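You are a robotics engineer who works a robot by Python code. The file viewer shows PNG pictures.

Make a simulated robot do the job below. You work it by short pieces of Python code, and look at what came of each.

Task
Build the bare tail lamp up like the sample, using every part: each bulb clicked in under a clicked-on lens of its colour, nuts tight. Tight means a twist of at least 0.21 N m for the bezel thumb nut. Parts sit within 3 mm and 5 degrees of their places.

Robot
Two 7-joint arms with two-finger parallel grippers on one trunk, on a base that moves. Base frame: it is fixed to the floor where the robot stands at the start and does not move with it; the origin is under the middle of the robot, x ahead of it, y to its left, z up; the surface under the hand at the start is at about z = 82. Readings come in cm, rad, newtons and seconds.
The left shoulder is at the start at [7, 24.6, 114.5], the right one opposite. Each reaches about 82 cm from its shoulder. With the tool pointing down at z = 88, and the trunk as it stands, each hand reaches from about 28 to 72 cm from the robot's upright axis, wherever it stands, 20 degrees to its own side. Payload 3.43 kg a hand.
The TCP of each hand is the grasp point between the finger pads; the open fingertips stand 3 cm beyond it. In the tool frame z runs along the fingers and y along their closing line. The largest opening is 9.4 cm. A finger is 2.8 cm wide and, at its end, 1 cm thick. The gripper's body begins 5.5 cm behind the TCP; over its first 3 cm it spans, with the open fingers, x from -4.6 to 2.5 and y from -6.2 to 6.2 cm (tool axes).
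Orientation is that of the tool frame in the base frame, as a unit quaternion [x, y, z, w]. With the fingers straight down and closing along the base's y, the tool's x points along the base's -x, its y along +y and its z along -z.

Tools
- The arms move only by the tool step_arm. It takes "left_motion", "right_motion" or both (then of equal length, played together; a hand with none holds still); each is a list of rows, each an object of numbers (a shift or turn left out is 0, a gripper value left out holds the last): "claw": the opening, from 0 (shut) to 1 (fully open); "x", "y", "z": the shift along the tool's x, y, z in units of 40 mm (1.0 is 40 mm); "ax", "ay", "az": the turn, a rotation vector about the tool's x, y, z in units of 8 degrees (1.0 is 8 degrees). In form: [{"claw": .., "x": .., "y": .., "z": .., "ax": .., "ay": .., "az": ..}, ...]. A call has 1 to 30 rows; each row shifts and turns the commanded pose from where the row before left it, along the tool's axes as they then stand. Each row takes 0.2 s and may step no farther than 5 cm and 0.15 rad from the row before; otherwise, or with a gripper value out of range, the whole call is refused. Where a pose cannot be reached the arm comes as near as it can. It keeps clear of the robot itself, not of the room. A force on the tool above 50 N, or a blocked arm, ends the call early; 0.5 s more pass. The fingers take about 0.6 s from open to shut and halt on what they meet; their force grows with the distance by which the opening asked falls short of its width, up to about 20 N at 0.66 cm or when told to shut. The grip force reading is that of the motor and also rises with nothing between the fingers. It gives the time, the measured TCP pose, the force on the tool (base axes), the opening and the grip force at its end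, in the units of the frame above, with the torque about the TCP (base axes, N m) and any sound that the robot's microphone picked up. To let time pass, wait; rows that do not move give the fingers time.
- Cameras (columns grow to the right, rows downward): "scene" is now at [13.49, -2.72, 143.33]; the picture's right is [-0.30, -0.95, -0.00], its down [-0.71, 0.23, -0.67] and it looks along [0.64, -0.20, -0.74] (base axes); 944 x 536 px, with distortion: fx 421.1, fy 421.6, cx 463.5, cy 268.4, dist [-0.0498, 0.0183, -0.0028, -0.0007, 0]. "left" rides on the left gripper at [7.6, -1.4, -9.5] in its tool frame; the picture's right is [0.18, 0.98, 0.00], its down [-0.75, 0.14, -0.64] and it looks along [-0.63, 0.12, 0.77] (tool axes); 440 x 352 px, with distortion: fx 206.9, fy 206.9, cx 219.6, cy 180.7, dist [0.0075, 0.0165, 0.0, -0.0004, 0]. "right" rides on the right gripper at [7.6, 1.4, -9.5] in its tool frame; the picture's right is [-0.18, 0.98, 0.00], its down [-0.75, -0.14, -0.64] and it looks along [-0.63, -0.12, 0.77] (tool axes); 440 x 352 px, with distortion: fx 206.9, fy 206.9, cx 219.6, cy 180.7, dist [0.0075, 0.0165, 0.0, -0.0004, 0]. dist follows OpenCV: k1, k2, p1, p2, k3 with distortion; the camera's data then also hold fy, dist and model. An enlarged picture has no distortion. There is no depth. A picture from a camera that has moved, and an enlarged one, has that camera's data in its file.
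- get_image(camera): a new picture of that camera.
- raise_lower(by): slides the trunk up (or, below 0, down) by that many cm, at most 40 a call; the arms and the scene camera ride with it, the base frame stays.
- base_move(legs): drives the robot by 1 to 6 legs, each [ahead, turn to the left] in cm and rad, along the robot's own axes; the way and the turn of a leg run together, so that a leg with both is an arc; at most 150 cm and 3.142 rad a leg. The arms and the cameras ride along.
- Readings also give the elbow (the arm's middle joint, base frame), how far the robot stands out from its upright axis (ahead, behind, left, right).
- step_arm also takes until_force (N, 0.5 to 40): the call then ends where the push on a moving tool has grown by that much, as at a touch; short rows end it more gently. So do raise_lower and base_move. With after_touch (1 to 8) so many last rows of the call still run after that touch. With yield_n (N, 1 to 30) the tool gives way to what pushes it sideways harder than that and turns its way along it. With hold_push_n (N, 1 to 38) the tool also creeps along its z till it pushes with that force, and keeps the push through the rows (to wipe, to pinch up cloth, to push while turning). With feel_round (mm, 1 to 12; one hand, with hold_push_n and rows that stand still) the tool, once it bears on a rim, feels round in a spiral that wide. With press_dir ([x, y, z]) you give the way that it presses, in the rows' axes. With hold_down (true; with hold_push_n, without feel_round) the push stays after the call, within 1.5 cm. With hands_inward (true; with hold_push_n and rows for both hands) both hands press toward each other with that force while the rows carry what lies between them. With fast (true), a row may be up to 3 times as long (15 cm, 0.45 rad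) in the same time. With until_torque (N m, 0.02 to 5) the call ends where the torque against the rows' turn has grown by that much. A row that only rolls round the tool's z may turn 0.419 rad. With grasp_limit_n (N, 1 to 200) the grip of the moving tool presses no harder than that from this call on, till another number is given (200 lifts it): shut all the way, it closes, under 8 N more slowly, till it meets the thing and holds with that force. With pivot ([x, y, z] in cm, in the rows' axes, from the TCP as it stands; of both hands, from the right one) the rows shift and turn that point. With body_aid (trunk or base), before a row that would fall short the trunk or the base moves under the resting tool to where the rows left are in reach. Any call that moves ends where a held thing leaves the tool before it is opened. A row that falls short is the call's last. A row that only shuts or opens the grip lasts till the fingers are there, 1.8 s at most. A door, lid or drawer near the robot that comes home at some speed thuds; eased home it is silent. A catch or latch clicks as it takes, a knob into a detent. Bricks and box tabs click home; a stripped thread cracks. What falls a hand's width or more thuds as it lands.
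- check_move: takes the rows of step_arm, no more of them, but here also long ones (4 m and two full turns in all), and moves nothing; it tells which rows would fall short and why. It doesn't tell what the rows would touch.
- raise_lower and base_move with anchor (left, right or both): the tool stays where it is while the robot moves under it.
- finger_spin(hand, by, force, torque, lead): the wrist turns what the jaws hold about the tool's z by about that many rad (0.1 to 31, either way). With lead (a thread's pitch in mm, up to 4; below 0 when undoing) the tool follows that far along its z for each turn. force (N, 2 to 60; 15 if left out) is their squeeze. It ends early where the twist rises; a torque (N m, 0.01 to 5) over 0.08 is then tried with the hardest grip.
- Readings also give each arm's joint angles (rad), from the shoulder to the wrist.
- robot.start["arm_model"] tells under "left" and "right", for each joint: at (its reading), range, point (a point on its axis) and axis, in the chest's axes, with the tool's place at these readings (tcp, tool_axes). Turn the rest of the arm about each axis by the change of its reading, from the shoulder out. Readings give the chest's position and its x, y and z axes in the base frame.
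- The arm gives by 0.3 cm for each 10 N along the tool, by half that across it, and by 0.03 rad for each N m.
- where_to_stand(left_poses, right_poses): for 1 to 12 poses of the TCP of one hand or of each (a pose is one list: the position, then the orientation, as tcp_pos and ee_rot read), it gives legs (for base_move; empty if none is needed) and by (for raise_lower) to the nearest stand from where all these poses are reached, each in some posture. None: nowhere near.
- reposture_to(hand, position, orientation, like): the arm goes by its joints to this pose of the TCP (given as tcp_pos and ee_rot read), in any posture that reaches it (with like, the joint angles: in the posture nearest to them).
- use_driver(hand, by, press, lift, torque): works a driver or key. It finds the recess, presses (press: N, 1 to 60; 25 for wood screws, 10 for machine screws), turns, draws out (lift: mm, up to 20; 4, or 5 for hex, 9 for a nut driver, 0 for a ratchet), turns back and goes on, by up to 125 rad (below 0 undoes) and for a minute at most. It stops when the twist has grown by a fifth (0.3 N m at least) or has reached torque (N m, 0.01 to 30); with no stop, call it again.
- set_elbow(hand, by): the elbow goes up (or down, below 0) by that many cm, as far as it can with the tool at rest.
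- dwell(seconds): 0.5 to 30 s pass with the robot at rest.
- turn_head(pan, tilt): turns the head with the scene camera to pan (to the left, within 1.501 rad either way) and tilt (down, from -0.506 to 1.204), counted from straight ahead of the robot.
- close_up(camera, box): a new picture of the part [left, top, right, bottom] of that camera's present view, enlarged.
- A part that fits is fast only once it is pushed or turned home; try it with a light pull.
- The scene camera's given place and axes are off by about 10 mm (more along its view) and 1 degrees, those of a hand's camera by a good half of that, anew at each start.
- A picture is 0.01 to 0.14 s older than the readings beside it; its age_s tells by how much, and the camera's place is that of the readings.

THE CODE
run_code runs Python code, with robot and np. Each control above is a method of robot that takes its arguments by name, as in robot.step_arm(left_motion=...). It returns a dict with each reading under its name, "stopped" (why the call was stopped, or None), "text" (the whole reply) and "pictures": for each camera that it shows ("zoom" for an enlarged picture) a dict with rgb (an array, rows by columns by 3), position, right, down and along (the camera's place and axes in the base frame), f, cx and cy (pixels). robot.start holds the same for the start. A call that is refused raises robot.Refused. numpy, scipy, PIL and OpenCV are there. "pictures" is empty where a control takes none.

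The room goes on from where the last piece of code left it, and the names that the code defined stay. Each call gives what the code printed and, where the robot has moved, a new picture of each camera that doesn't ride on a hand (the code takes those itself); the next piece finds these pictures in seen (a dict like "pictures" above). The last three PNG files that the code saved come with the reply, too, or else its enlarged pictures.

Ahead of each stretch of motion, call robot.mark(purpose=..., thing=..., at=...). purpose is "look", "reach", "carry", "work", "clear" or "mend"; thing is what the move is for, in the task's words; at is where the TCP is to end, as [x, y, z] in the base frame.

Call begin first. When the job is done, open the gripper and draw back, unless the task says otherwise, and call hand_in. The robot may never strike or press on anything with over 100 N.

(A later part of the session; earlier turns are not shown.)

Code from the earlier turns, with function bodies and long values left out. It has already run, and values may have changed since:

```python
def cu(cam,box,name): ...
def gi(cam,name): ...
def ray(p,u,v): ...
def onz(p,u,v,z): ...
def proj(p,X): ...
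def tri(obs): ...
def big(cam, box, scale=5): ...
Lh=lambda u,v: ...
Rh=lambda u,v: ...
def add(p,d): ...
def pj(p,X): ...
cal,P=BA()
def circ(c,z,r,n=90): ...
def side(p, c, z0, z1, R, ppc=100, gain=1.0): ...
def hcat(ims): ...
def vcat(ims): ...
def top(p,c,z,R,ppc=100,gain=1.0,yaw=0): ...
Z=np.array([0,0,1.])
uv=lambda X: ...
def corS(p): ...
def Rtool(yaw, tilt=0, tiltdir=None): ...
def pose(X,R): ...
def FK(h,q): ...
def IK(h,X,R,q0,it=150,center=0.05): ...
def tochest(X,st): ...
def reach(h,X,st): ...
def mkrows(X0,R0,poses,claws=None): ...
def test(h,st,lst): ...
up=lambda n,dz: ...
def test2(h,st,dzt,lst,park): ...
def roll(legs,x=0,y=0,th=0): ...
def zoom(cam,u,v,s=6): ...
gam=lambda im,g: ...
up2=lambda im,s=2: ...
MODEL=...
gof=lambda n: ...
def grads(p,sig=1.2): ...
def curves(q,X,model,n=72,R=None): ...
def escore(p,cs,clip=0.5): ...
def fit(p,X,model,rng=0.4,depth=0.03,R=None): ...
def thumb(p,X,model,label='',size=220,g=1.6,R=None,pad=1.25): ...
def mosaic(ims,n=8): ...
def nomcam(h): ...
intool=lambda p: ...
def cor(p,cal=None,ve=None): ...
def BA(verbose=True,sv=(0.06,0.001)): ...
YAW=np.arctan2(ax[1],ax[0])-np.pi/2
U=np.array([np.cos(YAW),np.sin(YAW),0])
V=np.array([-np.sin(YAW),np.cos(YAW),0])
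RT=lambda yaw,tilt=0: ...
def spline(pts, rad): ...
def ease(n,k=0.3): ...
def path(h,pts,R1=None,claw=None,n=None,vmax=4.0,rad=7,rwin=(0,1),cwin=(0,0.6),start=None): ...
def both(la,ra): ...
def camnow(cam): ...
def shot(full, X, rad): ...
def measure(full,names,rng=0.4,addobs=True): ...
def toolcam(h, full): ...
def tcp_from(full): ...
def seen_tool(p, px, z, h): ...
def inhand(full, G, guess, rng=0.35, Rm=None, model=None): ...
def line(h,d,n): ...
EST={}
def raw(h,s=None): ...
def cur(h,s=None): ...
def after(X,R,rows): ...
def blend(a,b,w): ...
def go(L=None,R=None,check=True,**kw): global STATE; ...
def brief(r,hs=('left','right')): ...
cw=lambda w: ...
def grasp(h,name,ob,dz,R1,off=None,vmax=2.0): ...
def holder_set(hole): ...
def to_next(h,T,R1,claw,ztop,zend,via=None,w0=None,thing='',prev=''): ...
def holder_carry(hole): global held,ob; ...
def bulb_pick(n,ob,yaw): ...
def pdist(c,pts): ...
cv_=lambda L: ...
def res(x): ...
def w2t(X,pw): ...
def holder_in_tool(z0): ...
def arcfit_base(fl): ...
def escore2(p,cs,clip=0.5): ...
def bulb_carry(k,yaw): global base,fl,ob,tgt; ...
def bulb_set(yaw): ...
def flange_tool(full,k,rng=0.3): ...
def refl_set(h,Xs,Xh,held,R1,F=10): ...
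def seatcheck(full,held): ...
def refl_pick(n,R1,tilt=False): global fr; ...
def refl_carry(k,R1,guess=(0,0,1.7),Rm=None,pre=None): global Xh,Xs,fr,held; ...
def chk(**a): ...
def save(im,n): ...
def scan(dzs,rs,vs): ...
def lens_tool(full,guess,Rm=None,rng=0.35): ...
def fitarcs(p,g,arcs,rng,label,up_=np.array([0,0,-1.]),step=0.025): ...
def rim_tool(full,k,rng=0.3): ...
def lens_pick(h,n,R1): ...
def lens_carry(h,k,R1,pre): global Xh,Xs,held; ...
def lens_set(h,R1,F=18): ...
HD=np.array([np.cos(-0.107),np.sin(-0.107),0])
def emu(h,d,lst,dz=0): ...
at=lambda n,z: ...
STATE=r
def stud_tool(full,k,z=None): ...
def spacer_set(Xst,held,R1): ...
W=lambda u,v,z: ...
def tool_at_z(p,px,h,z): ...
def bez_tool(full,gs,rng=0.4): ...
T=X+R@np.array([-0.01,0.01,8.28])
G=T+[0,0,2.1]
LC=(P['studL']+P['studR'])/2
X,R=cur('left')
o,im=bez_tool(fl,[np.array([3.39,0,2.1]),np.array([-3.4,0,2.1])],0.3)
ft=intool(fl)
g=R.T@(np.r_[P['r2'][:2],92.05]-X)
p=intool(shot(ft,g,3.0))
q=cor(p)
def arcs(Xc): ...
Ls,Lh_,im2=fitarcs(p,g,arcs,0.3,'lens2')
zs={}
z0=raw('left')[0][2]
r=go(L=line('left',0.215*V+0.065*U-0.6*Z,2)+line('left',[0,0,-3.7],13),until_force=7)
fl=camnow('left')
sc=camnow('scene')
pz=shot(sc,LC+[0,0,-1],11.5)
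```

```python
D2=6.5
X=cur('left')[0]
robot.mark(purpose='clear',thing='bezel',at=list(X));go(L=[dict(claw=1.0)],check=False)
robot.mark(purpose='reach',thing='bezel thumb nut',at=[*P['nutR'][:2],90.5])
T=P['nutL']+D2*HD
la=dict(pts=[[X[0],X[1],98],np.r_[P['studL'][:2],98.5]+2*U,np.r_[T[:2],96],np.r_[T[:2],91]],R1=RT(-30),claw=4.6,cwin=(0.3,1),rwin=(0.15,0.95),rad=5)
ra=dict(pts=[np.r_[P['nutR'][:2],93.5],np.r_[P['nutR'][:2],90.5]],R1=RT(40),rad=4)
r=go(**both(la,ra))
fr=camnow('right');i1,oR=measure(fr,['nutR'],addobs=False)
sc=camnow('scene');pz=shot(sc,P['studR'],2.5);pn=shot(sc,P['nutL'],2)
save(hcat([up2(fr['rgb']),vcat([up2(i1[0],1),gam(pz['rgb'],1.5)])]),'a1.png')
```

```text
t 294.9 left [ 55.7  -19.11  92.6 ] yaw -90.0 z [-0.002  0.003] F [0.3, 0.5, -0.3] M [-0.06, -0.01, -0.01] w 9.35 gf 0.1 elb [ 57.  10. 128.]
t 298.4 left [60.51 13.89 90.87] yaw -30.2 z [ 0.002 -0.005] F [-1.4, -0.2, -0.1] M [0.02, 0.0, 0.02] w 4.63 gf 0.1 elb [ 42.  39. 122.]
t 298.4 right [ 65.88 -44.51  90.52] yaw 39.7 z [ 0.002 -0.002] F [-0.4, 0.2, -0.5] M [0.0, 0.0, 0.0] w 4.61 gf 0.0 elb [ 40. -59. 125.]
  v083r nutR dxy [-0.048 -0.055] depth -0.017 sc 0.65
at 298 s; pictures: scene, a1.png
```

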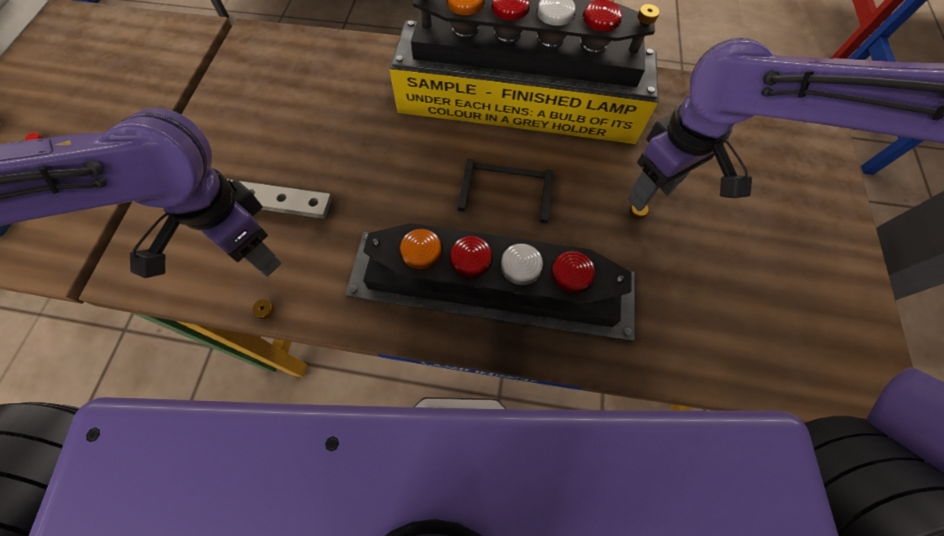

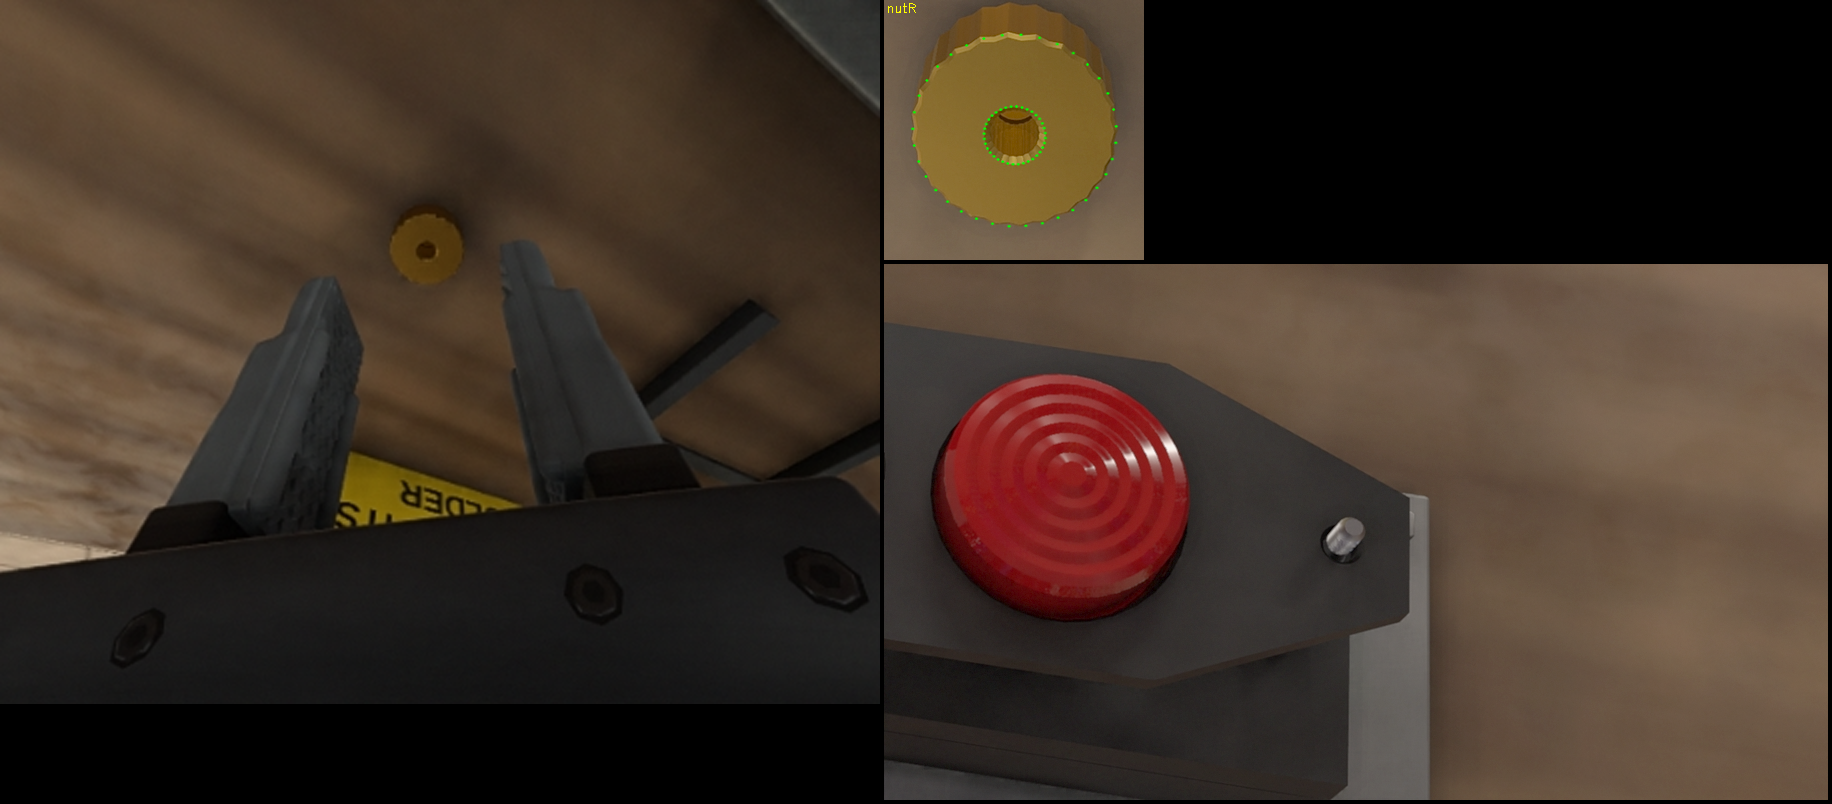

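```python
MODEL['nut']=[(-0.02,1.38),(0,0.417)]
i1,oR=measure(fr,['nutR'],addobs=False,rng=0.25)
p=oR['nutR'][0];Xa=w2t(oR['nutR'][1],p);X,R=cur('right');Xb=R.T@(seen_tool(p,oR['nutR'][3],P['nutR'][2],'right')-X);print(Xa,Xb)
T=X+R@((Xa+Xb)/2);G=T+[0,0,1.85]
robot.mark(purpose='reach',thing='bezel thumb nut',at=list(G))
r=go(R=path('right',[G+[0,0,2.8],G],R1=RT(40),vmax=2.0)+[dict(claw=0.0)])
assert 2.5<r['right_grip_width']<2.9
k='studR';robot.mark(purpose='carry',thing='bezel thumb nut',at=[*P[k][:2],95.1])
X=cur('right')[0]
r=go(R=path('right',[[X[0],X[1],97.5],np.r_[P[k][:2],99],np.r_[P[k][:2],98.2]],R1=RT(60),rwin=(0.15,0.9),rad=6))
fr=camnow('right');held,Xz,im,pin=inhand(fr,'nut',[0,0,1.85])
Xh,im2,pst=stud_tool(fr,k)
save(hcat([im2,up2(im)]),'a1.png')
```

```text
v083r nutR dxy [-0.045 -0.055] depth -0.002 sc 0.68
[-0.072 -0.012  6.665] [-0.026 -0.001  6.564]
t 300.5 right [ 65.96 -44.56  85.64] yaw 40.1 z [0. 0.] F [-0.6, 0.0, 0.1] M [-0.01, 0.0, 0.0] w 2.67 gf 20.3 elb [ 42. -59. 123.]
t 303.0 right [ 51.38 -35.29  98.31] yaw 60.1 z [ 0.001 -0.002] F [-0.4, 0.4, -1.1] M [0.03, 0.0, 0.0] w 2.67 gf 19.7 elb [ 33. -61. 127.]
  in hand: by size [-0.232 -0.053  2.116] by height [-0.054 -0.009  1.85 ] sc 0.74
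  stud: guess [-0.028 -0.035  6.806] by size [-0.228 -0.093  7.125] by height [-0.086 -0.058  6.806] sc 1.34
at 303 s; pictures: scene, a1.png
```

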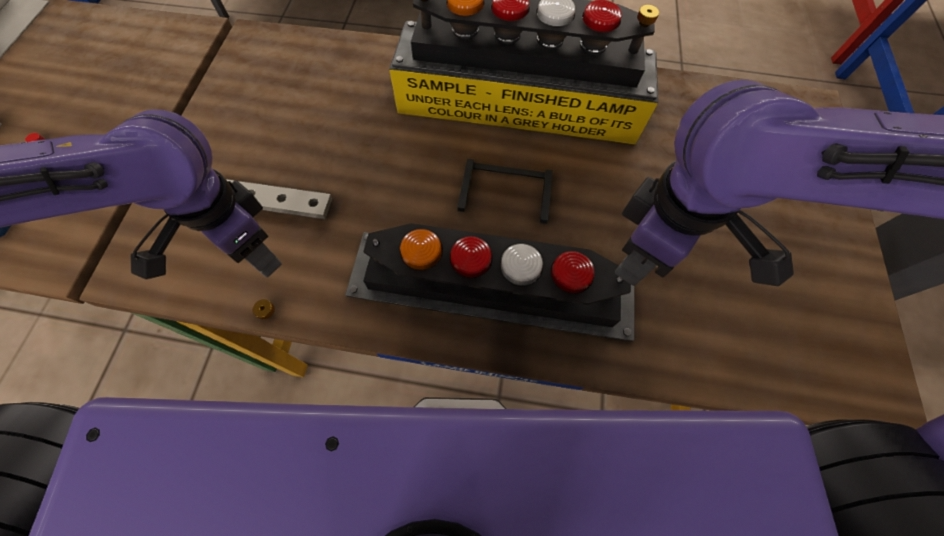

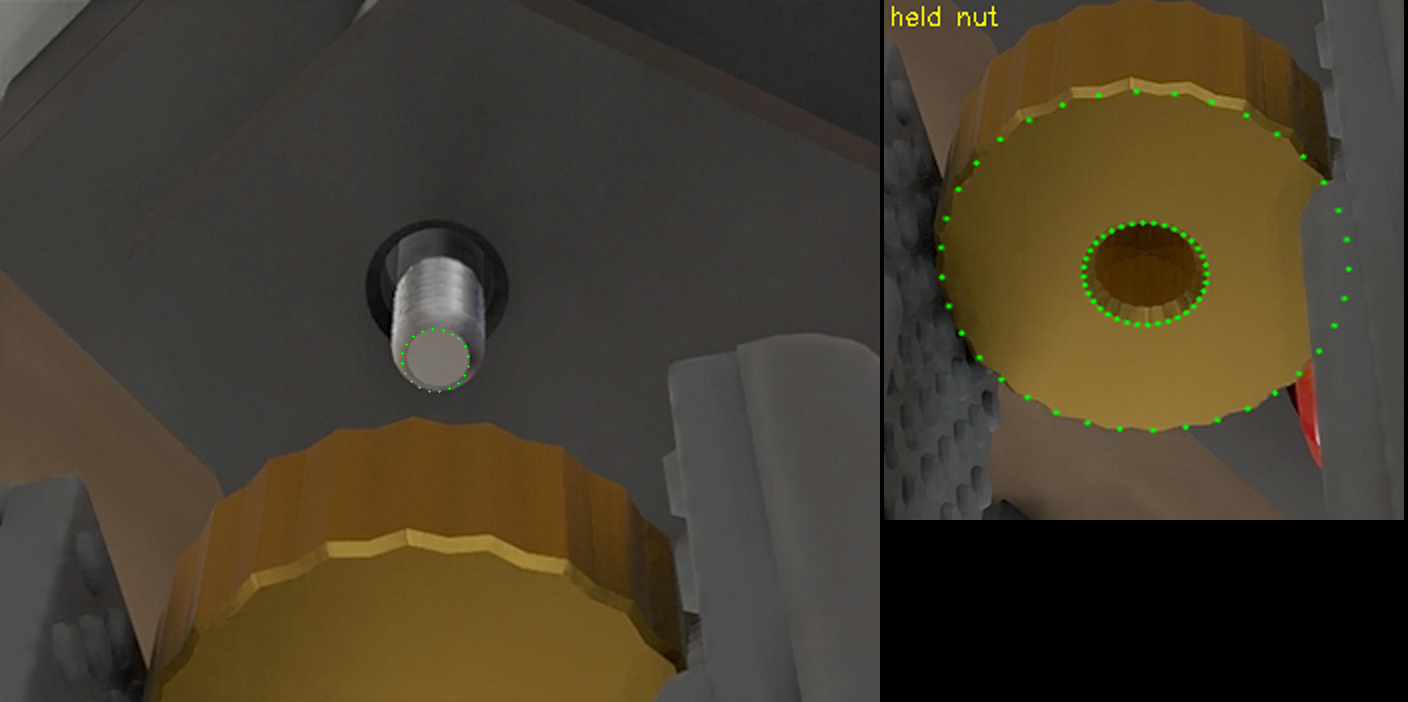

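```python
def nut_set(h,Xst,held,R1):
    X,R=cur(h);T=X+R@Xst;G=T+[0,0,1.9]-R1@held;m=h[0].upper()
    go(**{m:path(h,[G+[0,0,1.4],G+[0,0,0.4]],R1=R1,vmax=1.6)})
    robot.mark(purpose='work',thing='bezel thumb nut',at=list(G-[0,0,0.9]))
    r=go(**{m:line(h,[0,0,-1.5],10)},until_force=4)
    print('sunk',G[2]-r[h+'_tcp_pos'][2]);print([l for l in r['text'].split('\n') if 'allow' in l],r[h+'_joint angles']);return G
G=nut_set('right',np.array([-0.07,-0.045,6.81]),np.array([-0.02,0,1.79]),RT(60))
fr=camnow('right');ft=intool(fr);pin=shot(ft|{'view':None},np.array([0,0,3.2]),2.2)
sc=camnow('scene');pz=shot(sc,P['studR'],2.5)
save(hcat([gam(up2(pin['rgb']),1.5),gam(pz['rgb'],1.5)]),'a1.png')
```

```text
t 304.2 right [ 51.43 -35.31  95.73] yaw 60.1 z [ 0.001 -0.002] F [0.5, 0.8, -1.0] M [0.02, 0.03, 0.02] w 2.67 gf 19.8 elb [ 34. -62. 126.]
t 306.4 right [ 51.44 -35.27  94.8 ] yaw 60.2 z [ 0.001 -0.002] F [-0.4, 0.2, 0.0] M [-0.01, -0.01, -0.04] w 2.71 gf 19.7 elb [ 34. -61. 126.]
  >> ["stopped in row 8 (right hand): the force on the tool changed by as much as was asked; the commanded pose now lies on the row's line, as far along as the tool got"]
sunk 0.3240136578787798
["right joints allow a turn about the tool's z of: [3.84, -3.84]"] [2.55, 1.047, 0.548, 2.505, -1.002, -1.377, 0.67]
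at 306 s; pictures: scene, a1.png
```

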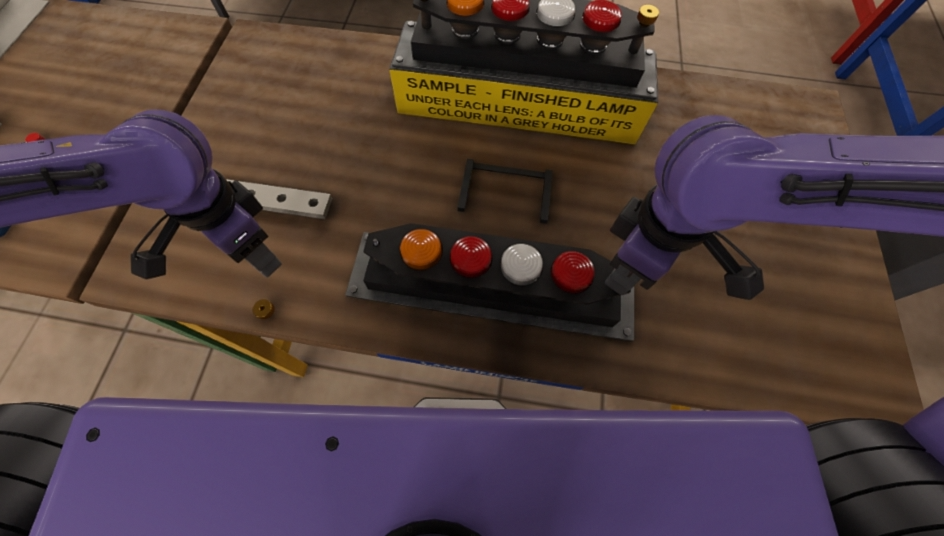

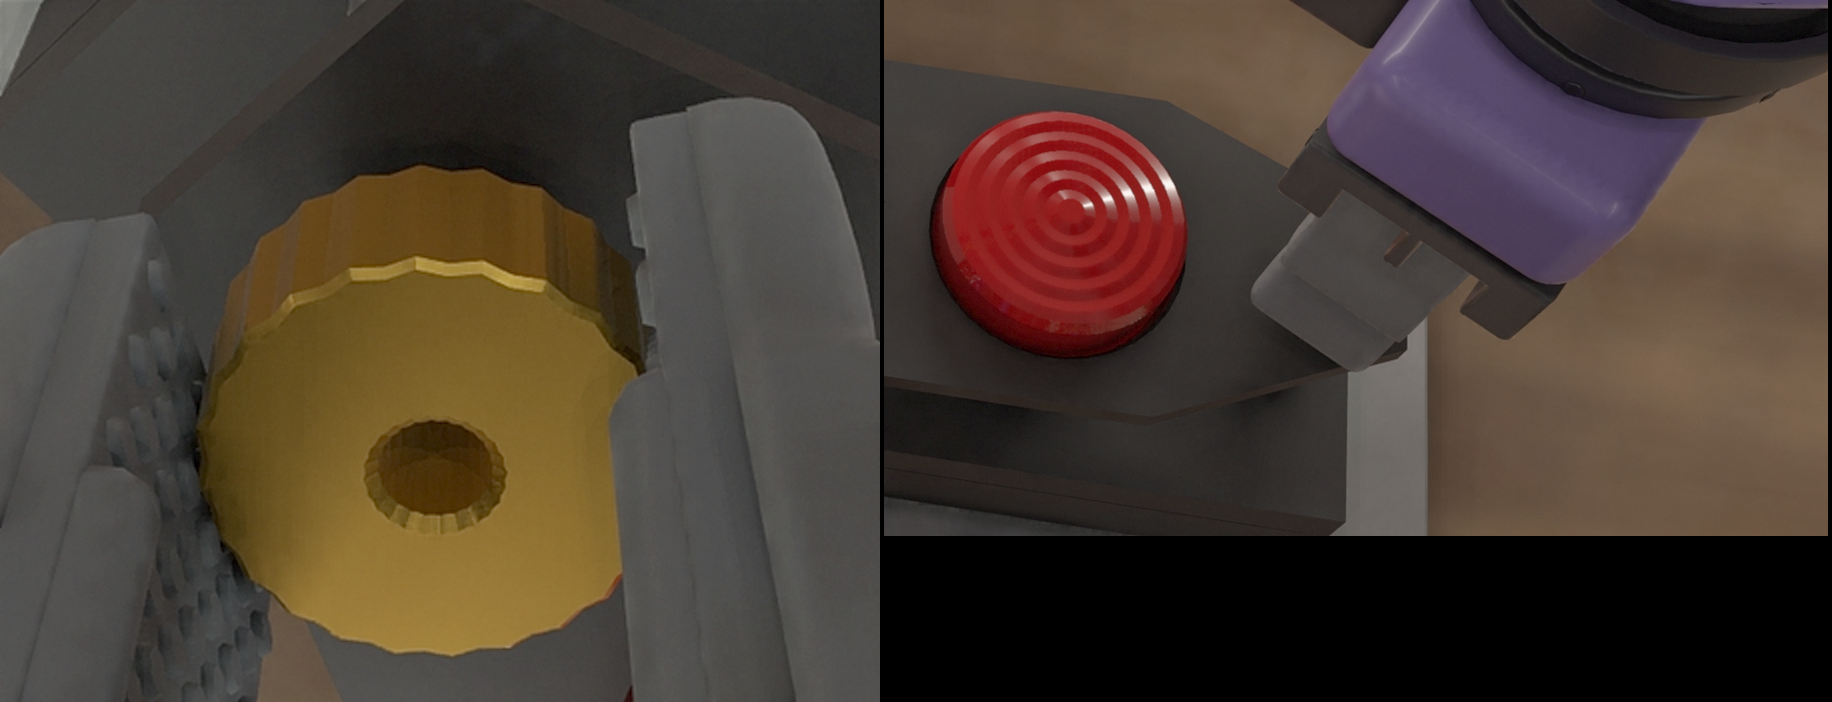

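```python
robot.mark(purpose='work',thing='bezel thumb nut',at=[51.44,-35.27,94.2])
r=go(R=[dict(az=2.6)]*5,hold_push_n=3);print(r['text'])
```

```text
t 308.1 right [ 51.44 -35.24  94.76] yaw -44.2 z [0.    0.009] F [0.1, 1.8, -0.6] M [0.06, -0.05, 0.06] w 2.71 gf 19.5 elb [ 34. -53. 136.]
t: 308.1
left_tcp_pos: [60.5, 13.89, 90.81]
left_ee_rot: [0.38, 0.925, -0.003, 0.003]
left_force: [0.2, -0.4, -0.2]
left_moment: [0.04, 0.02, 0.01]
left_grip_width: 4.63
left_grip_force: 0.1
left_joint angles: [2.599, 1.22, 0.309, 2.361, -1.145, -1.388, 0.654]
left_elbow: [42.18, 39.12, 122.64]
right_tcp_pos: [51.44, -35.24, 94.76]
right_ee_rot: [0.49, 0.872, 0.004, -0.002]
right_force: [0.1, 1.8, -0.6]
right_moment: [0.06, -0.05, 0.06]
right_grip_width: 2.71
right_grip_force: 19.5
right_joint angles: [2.819, 0.641, 0.267, 2.505, -0.845, -0.911, 2.175]
right_elbow: [34.46, -53.45, 136.46]
right joints allow a turn about the tool's z of: [2.094, -5.585]
trunk travel left (down, up): [-72.8, 11.2]
robot x, y, heading: [21.89, -10.7, -0.104]
stands out: [41.4, 27.2, 59.3, 48.5]
chest position: [21.89, -10.55, 114.64]
chest axes: [[0.9943, -0.1064, -0.0001], [0.1064, 0.9943, -0.0006], [0.0002, 0.0005, 1.0]]
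head pan, tilt: [-0.002, 1.15]
at 308 s; pictures: scene
```

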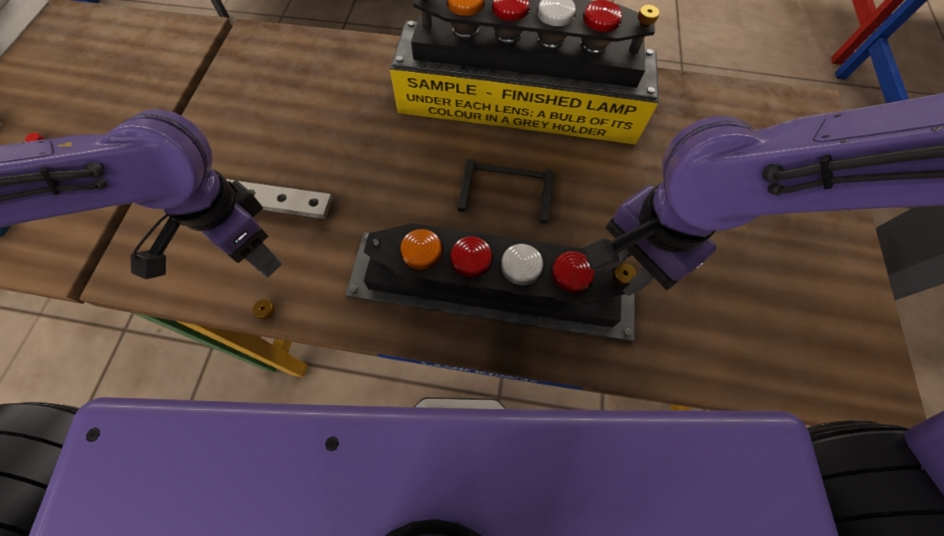

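```python
def spin(h,by=31,tq=0.3):
    global STATE
    r=robot.finger_spin(hand=h,by=by,force=15,torque=tq,lead=1.0);STATE=r;EST.pop(h,None);brief(r,[h]);print(r['stopped'],r[h+'_joint angles'])
    f=camnow(h);ft=intool(f);pin=shot(ft|{'view':None},np.array([0,0,3.0]),2.6)
    sc=camnow('scene');pz=shot(sc,P['studR' if h=='right' else 'studL'],2.5)
    save(hcat([gam(up2(pin['rgb']),1.5),gam(pz['rgb'],1.5)]),'a1.png');return r,f
r,fr=spin('right')
```

```text
t 370.1 right [ 51.66 -35.32  94.5 ] yaw -145.2 z [0.008 0.01 ] F [-0.4, 0.4, 0.0] M [0.03, 0.05, -0.02] w 4.29 gf 0.0 elb [ 35. -31. 142.]
  >> ['fingers rolled: 17.453', 'strokes: 7']
None [2.958, -0.192, 0.093, 2.506, 0.559, -0.534, 2.564]
at 370 s; pictures: scene, a1.png
```

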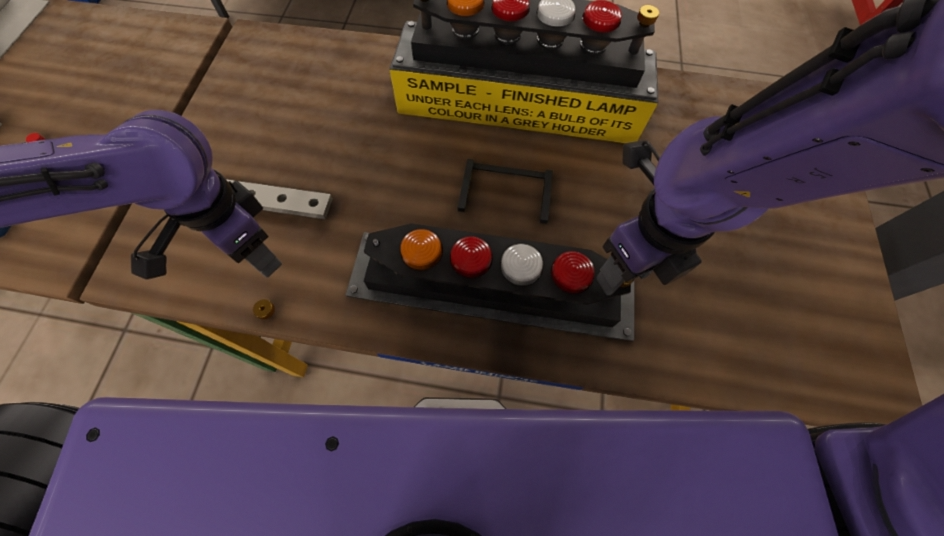

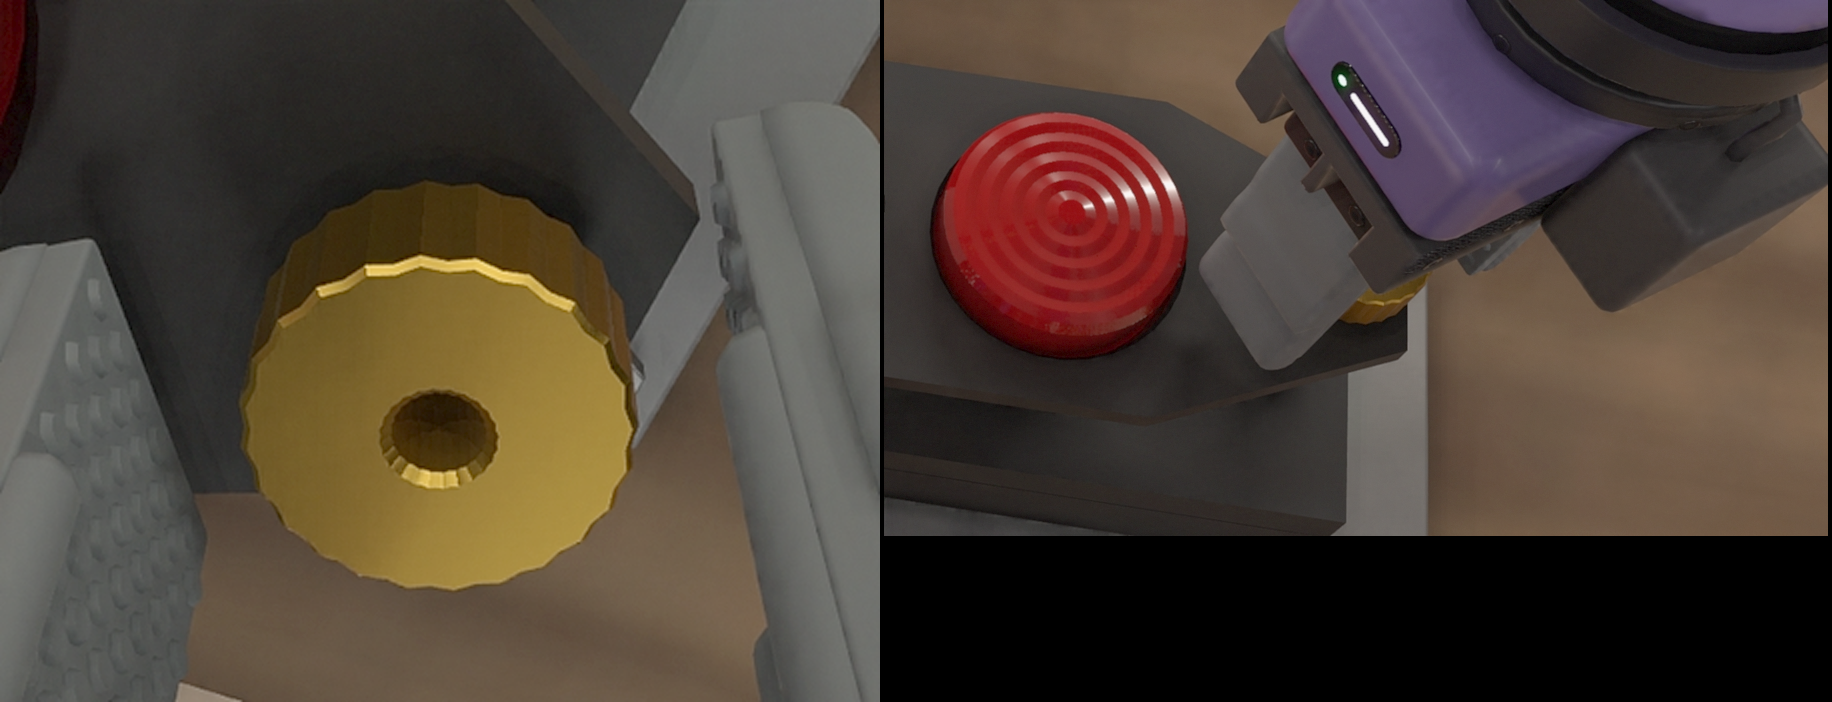

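```python
MODEL['nut']=[(0,1.345),(0,0.417)]
Xf,Xz,im,pin=inhand(fr,'nut',[0,0,1.8]);print(cur('right')[0],tcp_from(fr)[0],r['text'][-700:])
save(up2(im),'a1.png')
```

```text
in hand: by size [-0.099  0.001  1.943] by height [-0.004  0.024  1.8  ] sc 1.09
[ 51.66 -35.32  94.5 ] [ 51.685 -35.313  94.466]  0.653]
left_elbow: [42.26, 39.05, 122.59]
right_tcp_pos: [51.66, -35.32, 94.5]
right_ee_rot: [0.984, 0.177, 0.005, -0.004]
right_force: [-0.4, 0.4, 0.0]
right_mean force: [0.13, -0.1, -0.35]
right_moment: [0.03, 0.05, -0.02]
right_grip_width: 4.29
right_grip_force: 0.0
right_joint angles: [2.958, -0.192, 0.093, 2.506, 0.559, -0.534, 2.564]
right_elbow: [34.52, -30.68, 142.16]
trunk travel left (down, up): [-72.8, 11.2]
robot x, y, heading: [21.89, -10.7, -0.104]
stands out: [42.4, 27.2, 59.3, 31.0]
chest position: [21.88, -10.57, 114.69]
chest axes: [[0.9943, -0.1065, -0.0001], [0.1065, 0.9943, -0.0003], [0.0001, 0.0003, 1.0]]
head pan, tilt: [-0.002, 1.15]
fingers rolled: 17.453
strokes: 7
at 370 s; pictures: a1.png
```

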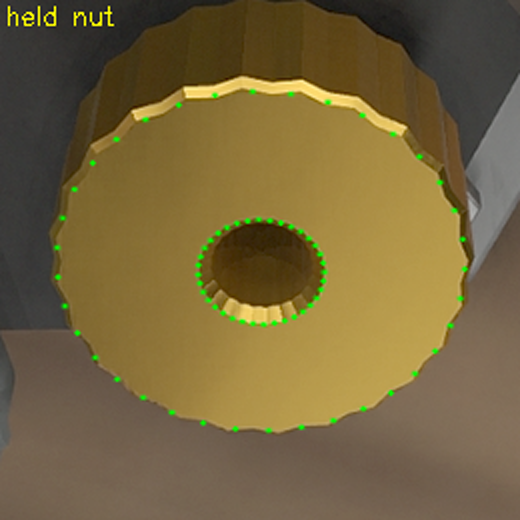

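```python
r,fr=spin('right');Xf,Xz,im,pin=inhand(fr,'nut',[0,0,1.8])
```

```text
t 435.3 right [ 51.54 -35.27  94.05] yaw -26.4 z [0.    0.006] F [-0.8, 0.8, 0.4] M [-0.02, 0.01, 0.04] w 4.07 gf 0.0 elb [ 35. -43. 141.]
  >> ['fingers rolled: 10.402', 'strokes: 7', 'stopped: the twist at the wrist rose to the torque asked for']
the twist at the wrist rose to the torque asked for [2.89, 0.223, 0.164, 2.501, -0.408, -0.565, 1.358]
  in hand: by size [-0.086 -0.028  1.748] by height [-0.121 -0.037  1.8  ] sc 0.78
at 435 s; pictures: scene, a1.png
```

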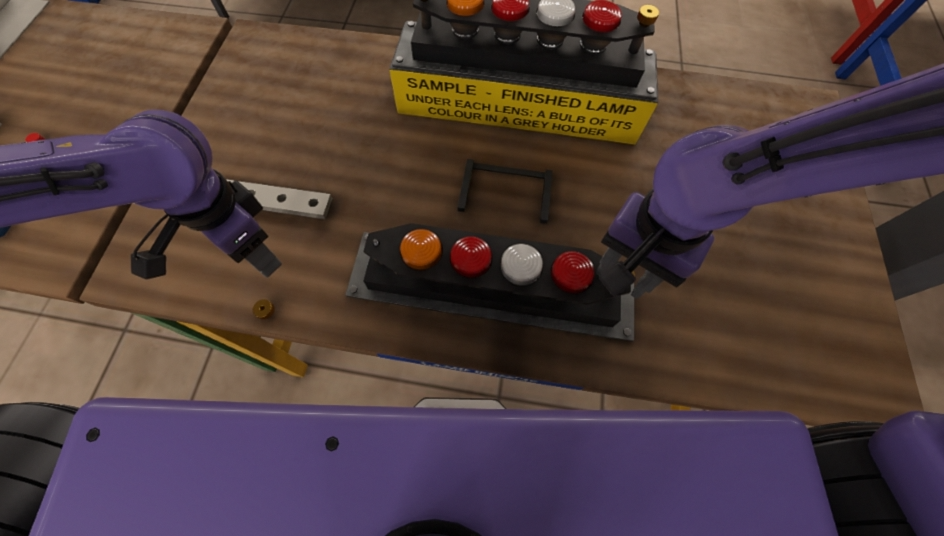

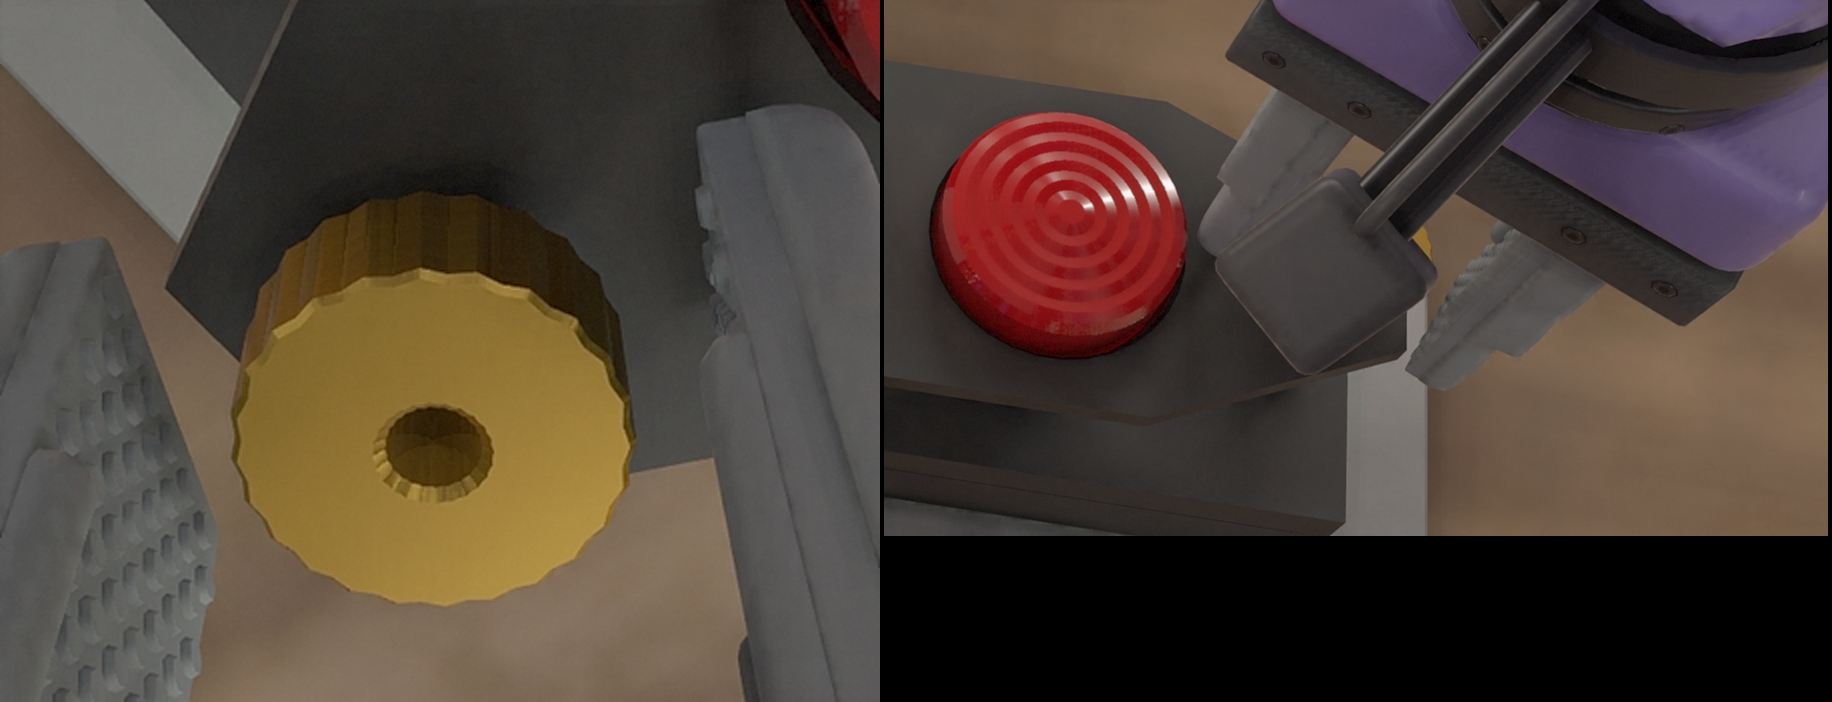

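```python
X=cur('right')[0];E=W(70,-36,103)
robot.mark(purpose='clear',thing='bezel thumb nut',at=list(E))
r=go(R=path('right',[X+[0,0,5.5]+0.3*U,E],R1=RT(0),rad=4,rwin=(0.25,1)))
robot.mark(purpose='reach',thing='bezel thumb nut',at=[*P['nutL'][:2],90.8])
r=robot.base_move(legs=[[-D2,0.0]]);STATE=r;EST.clear();brief(r);print(r['robot x, y, heading'],r['stopped'],r['trunk travel left (down, up)'])
fl=camnow('left');i1,oL=measure(fl,['nutL'],addobs=False,rng=0.5)
sc=camnow('scene');pz=shot(sc,P['studR'],2.5)
save(hcat([up2(fl['rgb']),vcat([i1[0],gam(pz['rgb'],1.5)])]),'a1.png')
```

```text
t 437.7 right [ 58.91 -52.31 103.07] yaw -0.1 z [0. 0.] F [0.3, 1.6, -0.4] M [0.03, 0.04, 0.01] w 4.07 gf 0.0 elb [ 28. -65. 120.]
t 439.6 left [54.02 14.61 90.93] yaw -30.2 z [ 0.004 -0.006] F [-1.6, -1.3, 0.1] M [-0.02, -0.06, 0.01] w 4.63 gf 0.2 elb [ 36.  40. 123.]
t 439.6 right [ 52.35 -51.61 103.17] yaw -0.1 z [0. 0.] F [0.0, 0.1, -0.4] M [0.0, 0.01, -0.02] w 4.07 gf 0.1 elb [ 22. -64. 120.]
[15.48, -9.93, -0.105] None [-72.9, 11.1]
  v092l nutL dxy [0.075 0.076] depth 0.011 sc 0.61
at 440 s; pictures: scene, a1.png
```

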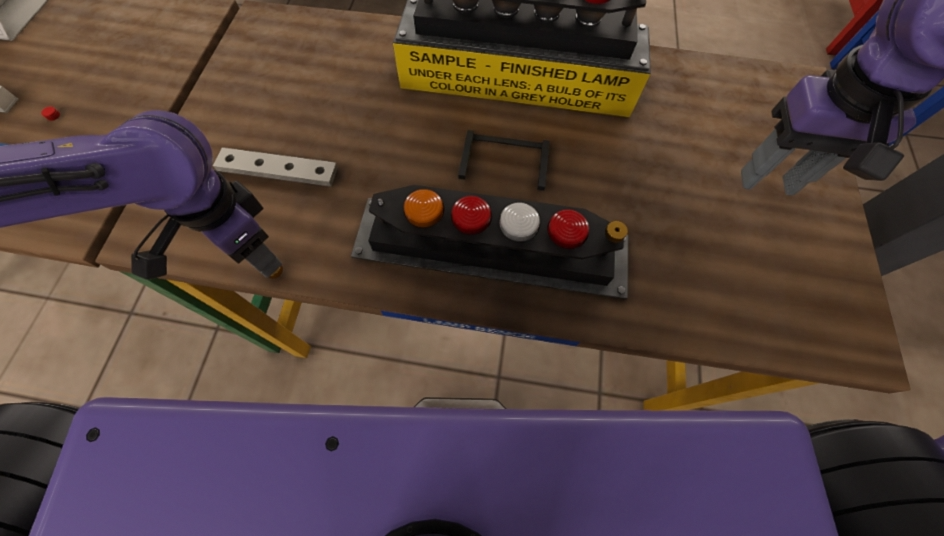

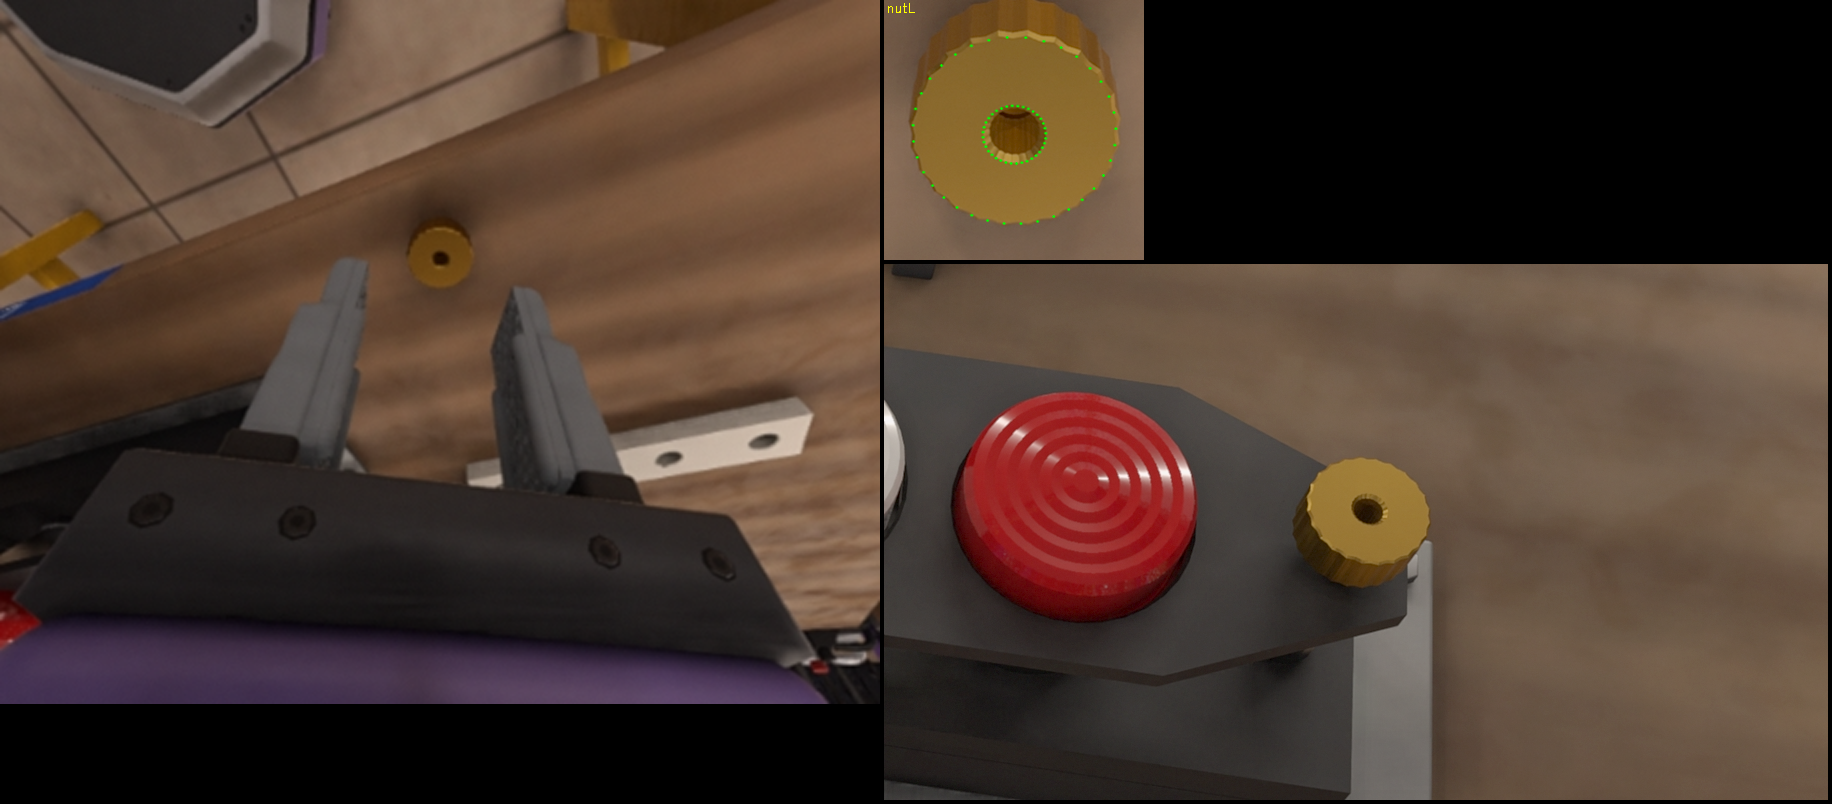

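```python
X,R=cur('left');T=seen_tool(oL['nutL'][0],oL['nutL'][3],P['nutL'][2]-0.05,'left');G=T+[0,0,1.87];print(R.T@(T-X))
robot.mark(purpose='reach',thing='bezel thumb nut',at=list(G))
r=go(L=path('left',[G+[0,0,2.8],G],R1=RT(-30),vmax=2.0)+[dict(claw=0.0)])
assert 2.5<r['left_grip_width']<2.9
k='studL';robot.mark(purpose='carry',thing='bezel thumb nut',at=[*P[k][:2],95.1])
X=cur('left')[0]
r=go(L=path('left',[X+[0,0,4],np.r_[X[:2],97.5]+3*U-2*V,np.r_[P[k][:2],99],np.r_[P[k][:2],98.2]],R1=RT(0),rwin=(0.15,0.9),rad=6))
fl=camnow('left');held,Xz,im,pin=inhand(fl,'nut',[0,0,1.87])
Xh,im2,pst=stud_tool(fl,k,91.5)
save(hcat([im2,up2(im)]),'a1.png')
```

```text
[-0.13   0.201  7.036]
t 441.3 left [54.2  14.47 85.63] yaw -30.2 z [ 0.    -0.004] F [-0.1, -0.4, 0.0] M [-0.02, 0.04, -0.01] w 2.66 gf 20.2 elb [ 39.  38. 123.]
t 443.8 left [59.74 -3.31 98.16] yaw 0.2 z [-0.005  0.005] F [-0.1, 0.1, -0.6] M [0.04, 0.02, -0.01] w 2.66 gf 20.3 elb [ 46.  22. 133.]
  in hand: by size [-0.007  0.008  1.83 ] by height [-0.036  0.012  1.87 ] sc 0.75
  stud: guess [-0.001 -0.031  6.684] by size [0.027 0.073 6.532] by height [-0.049  0.086  6.684] sc 1.37
at 444 s; pictures: scene, a1.png
```

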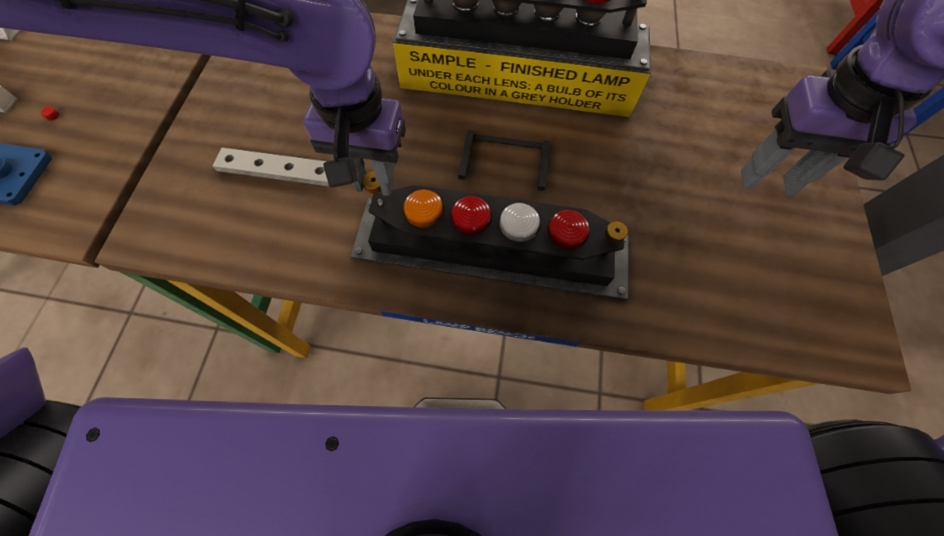

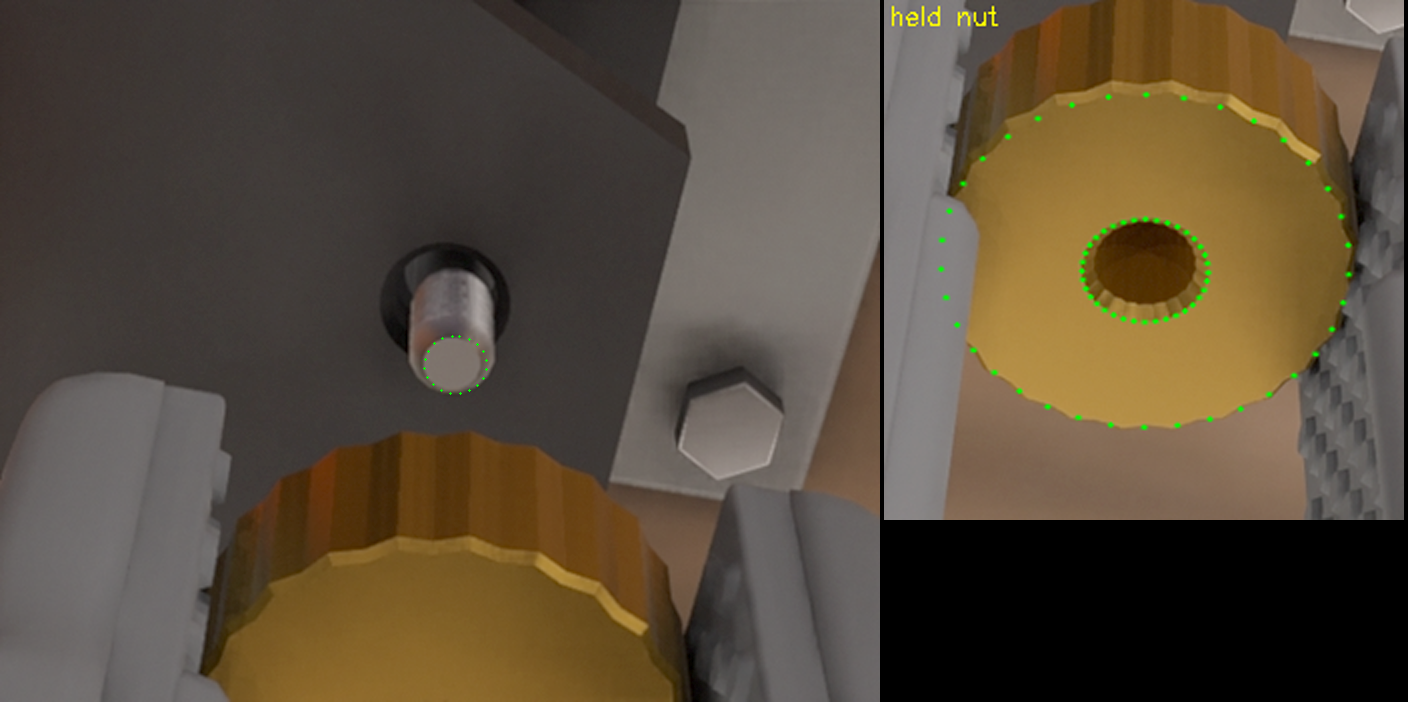

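```python
G=nut_set('left',np.array([-0.035,0.07,6.68]),np.array([0,0,1.82]),RT(0))
sunk=G[2]-STATE['left_tcp_pos'][2]
assert 0.15<sunk<0.6
robot.mark(purpose='work',thing='bezel thumb nut',at=[float(G[0]),float(G[1]),94.2])
r=go(L=[dict(az=2.6)]*5,hold_push_n=3)
r,fl=spin('left');Xf,Xz,im,pin=inhand(fl,'nut',[0,0,1.8])
```

```text
t 444.8 left [59.85 -3.43 95.59] yaw 0.1 z [0.001 0.004] F [0.2, -1.0, -1.4] M [-0.01, -0.01, -0.01] w 2.66 gf 20.3 elb [ 47.  22. 133.]
t 446.7 left [59.87 -3.39 94.78] yaw 0.1 z [0.001 0.004] F [-0.5, 1.1, -0.1] M [0.02, -0.03, 0.02] w 2.65 gf 20.0 elb [ 47.  22. 132.]
  >> ["stopped in row 7 (left hand): the force on the tool changed by as much as was asked; the commanded pose now lies on the row's line, as far along as the tool got"]
sunk 0.44402760004614095
["left joints allow a turn about the tool's z of: [5.236, -2.793]"] [2.335, 0.428, 0.723, 2.0, -0.723, -1.115, 1.248]
t 448.4 left [59.74 -3.34 94.48] yaw -104.0 z [ 0.005 -0.001] F [-0.5, 1.3, 2.0] M [0.04, 0.03, 0.04] w 2.64 gf 20.1 elb [ 49.  26. 126.]
t 508.8 left [59.83 -3.17 94.29] yaw 86.3 z [0.003 0.02 ] F [0.7, -0.1, -0.2] M [0.01, -0.01, 0.01] w 4.14 gf 0.0 elb [ 50.  28. 112.]
  >> ['fingers rolled: 18.675', 'strokes: 7']
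None [1.436, 0.737, 1.665, 1.997, -1.005, -2.0, -3.007]
  in hand: by size [-0.083  0.025  1.974] by height [0.041 0.005 1.8  ] sc 0.68
at 509 s; pictures: scene, a1.png
```

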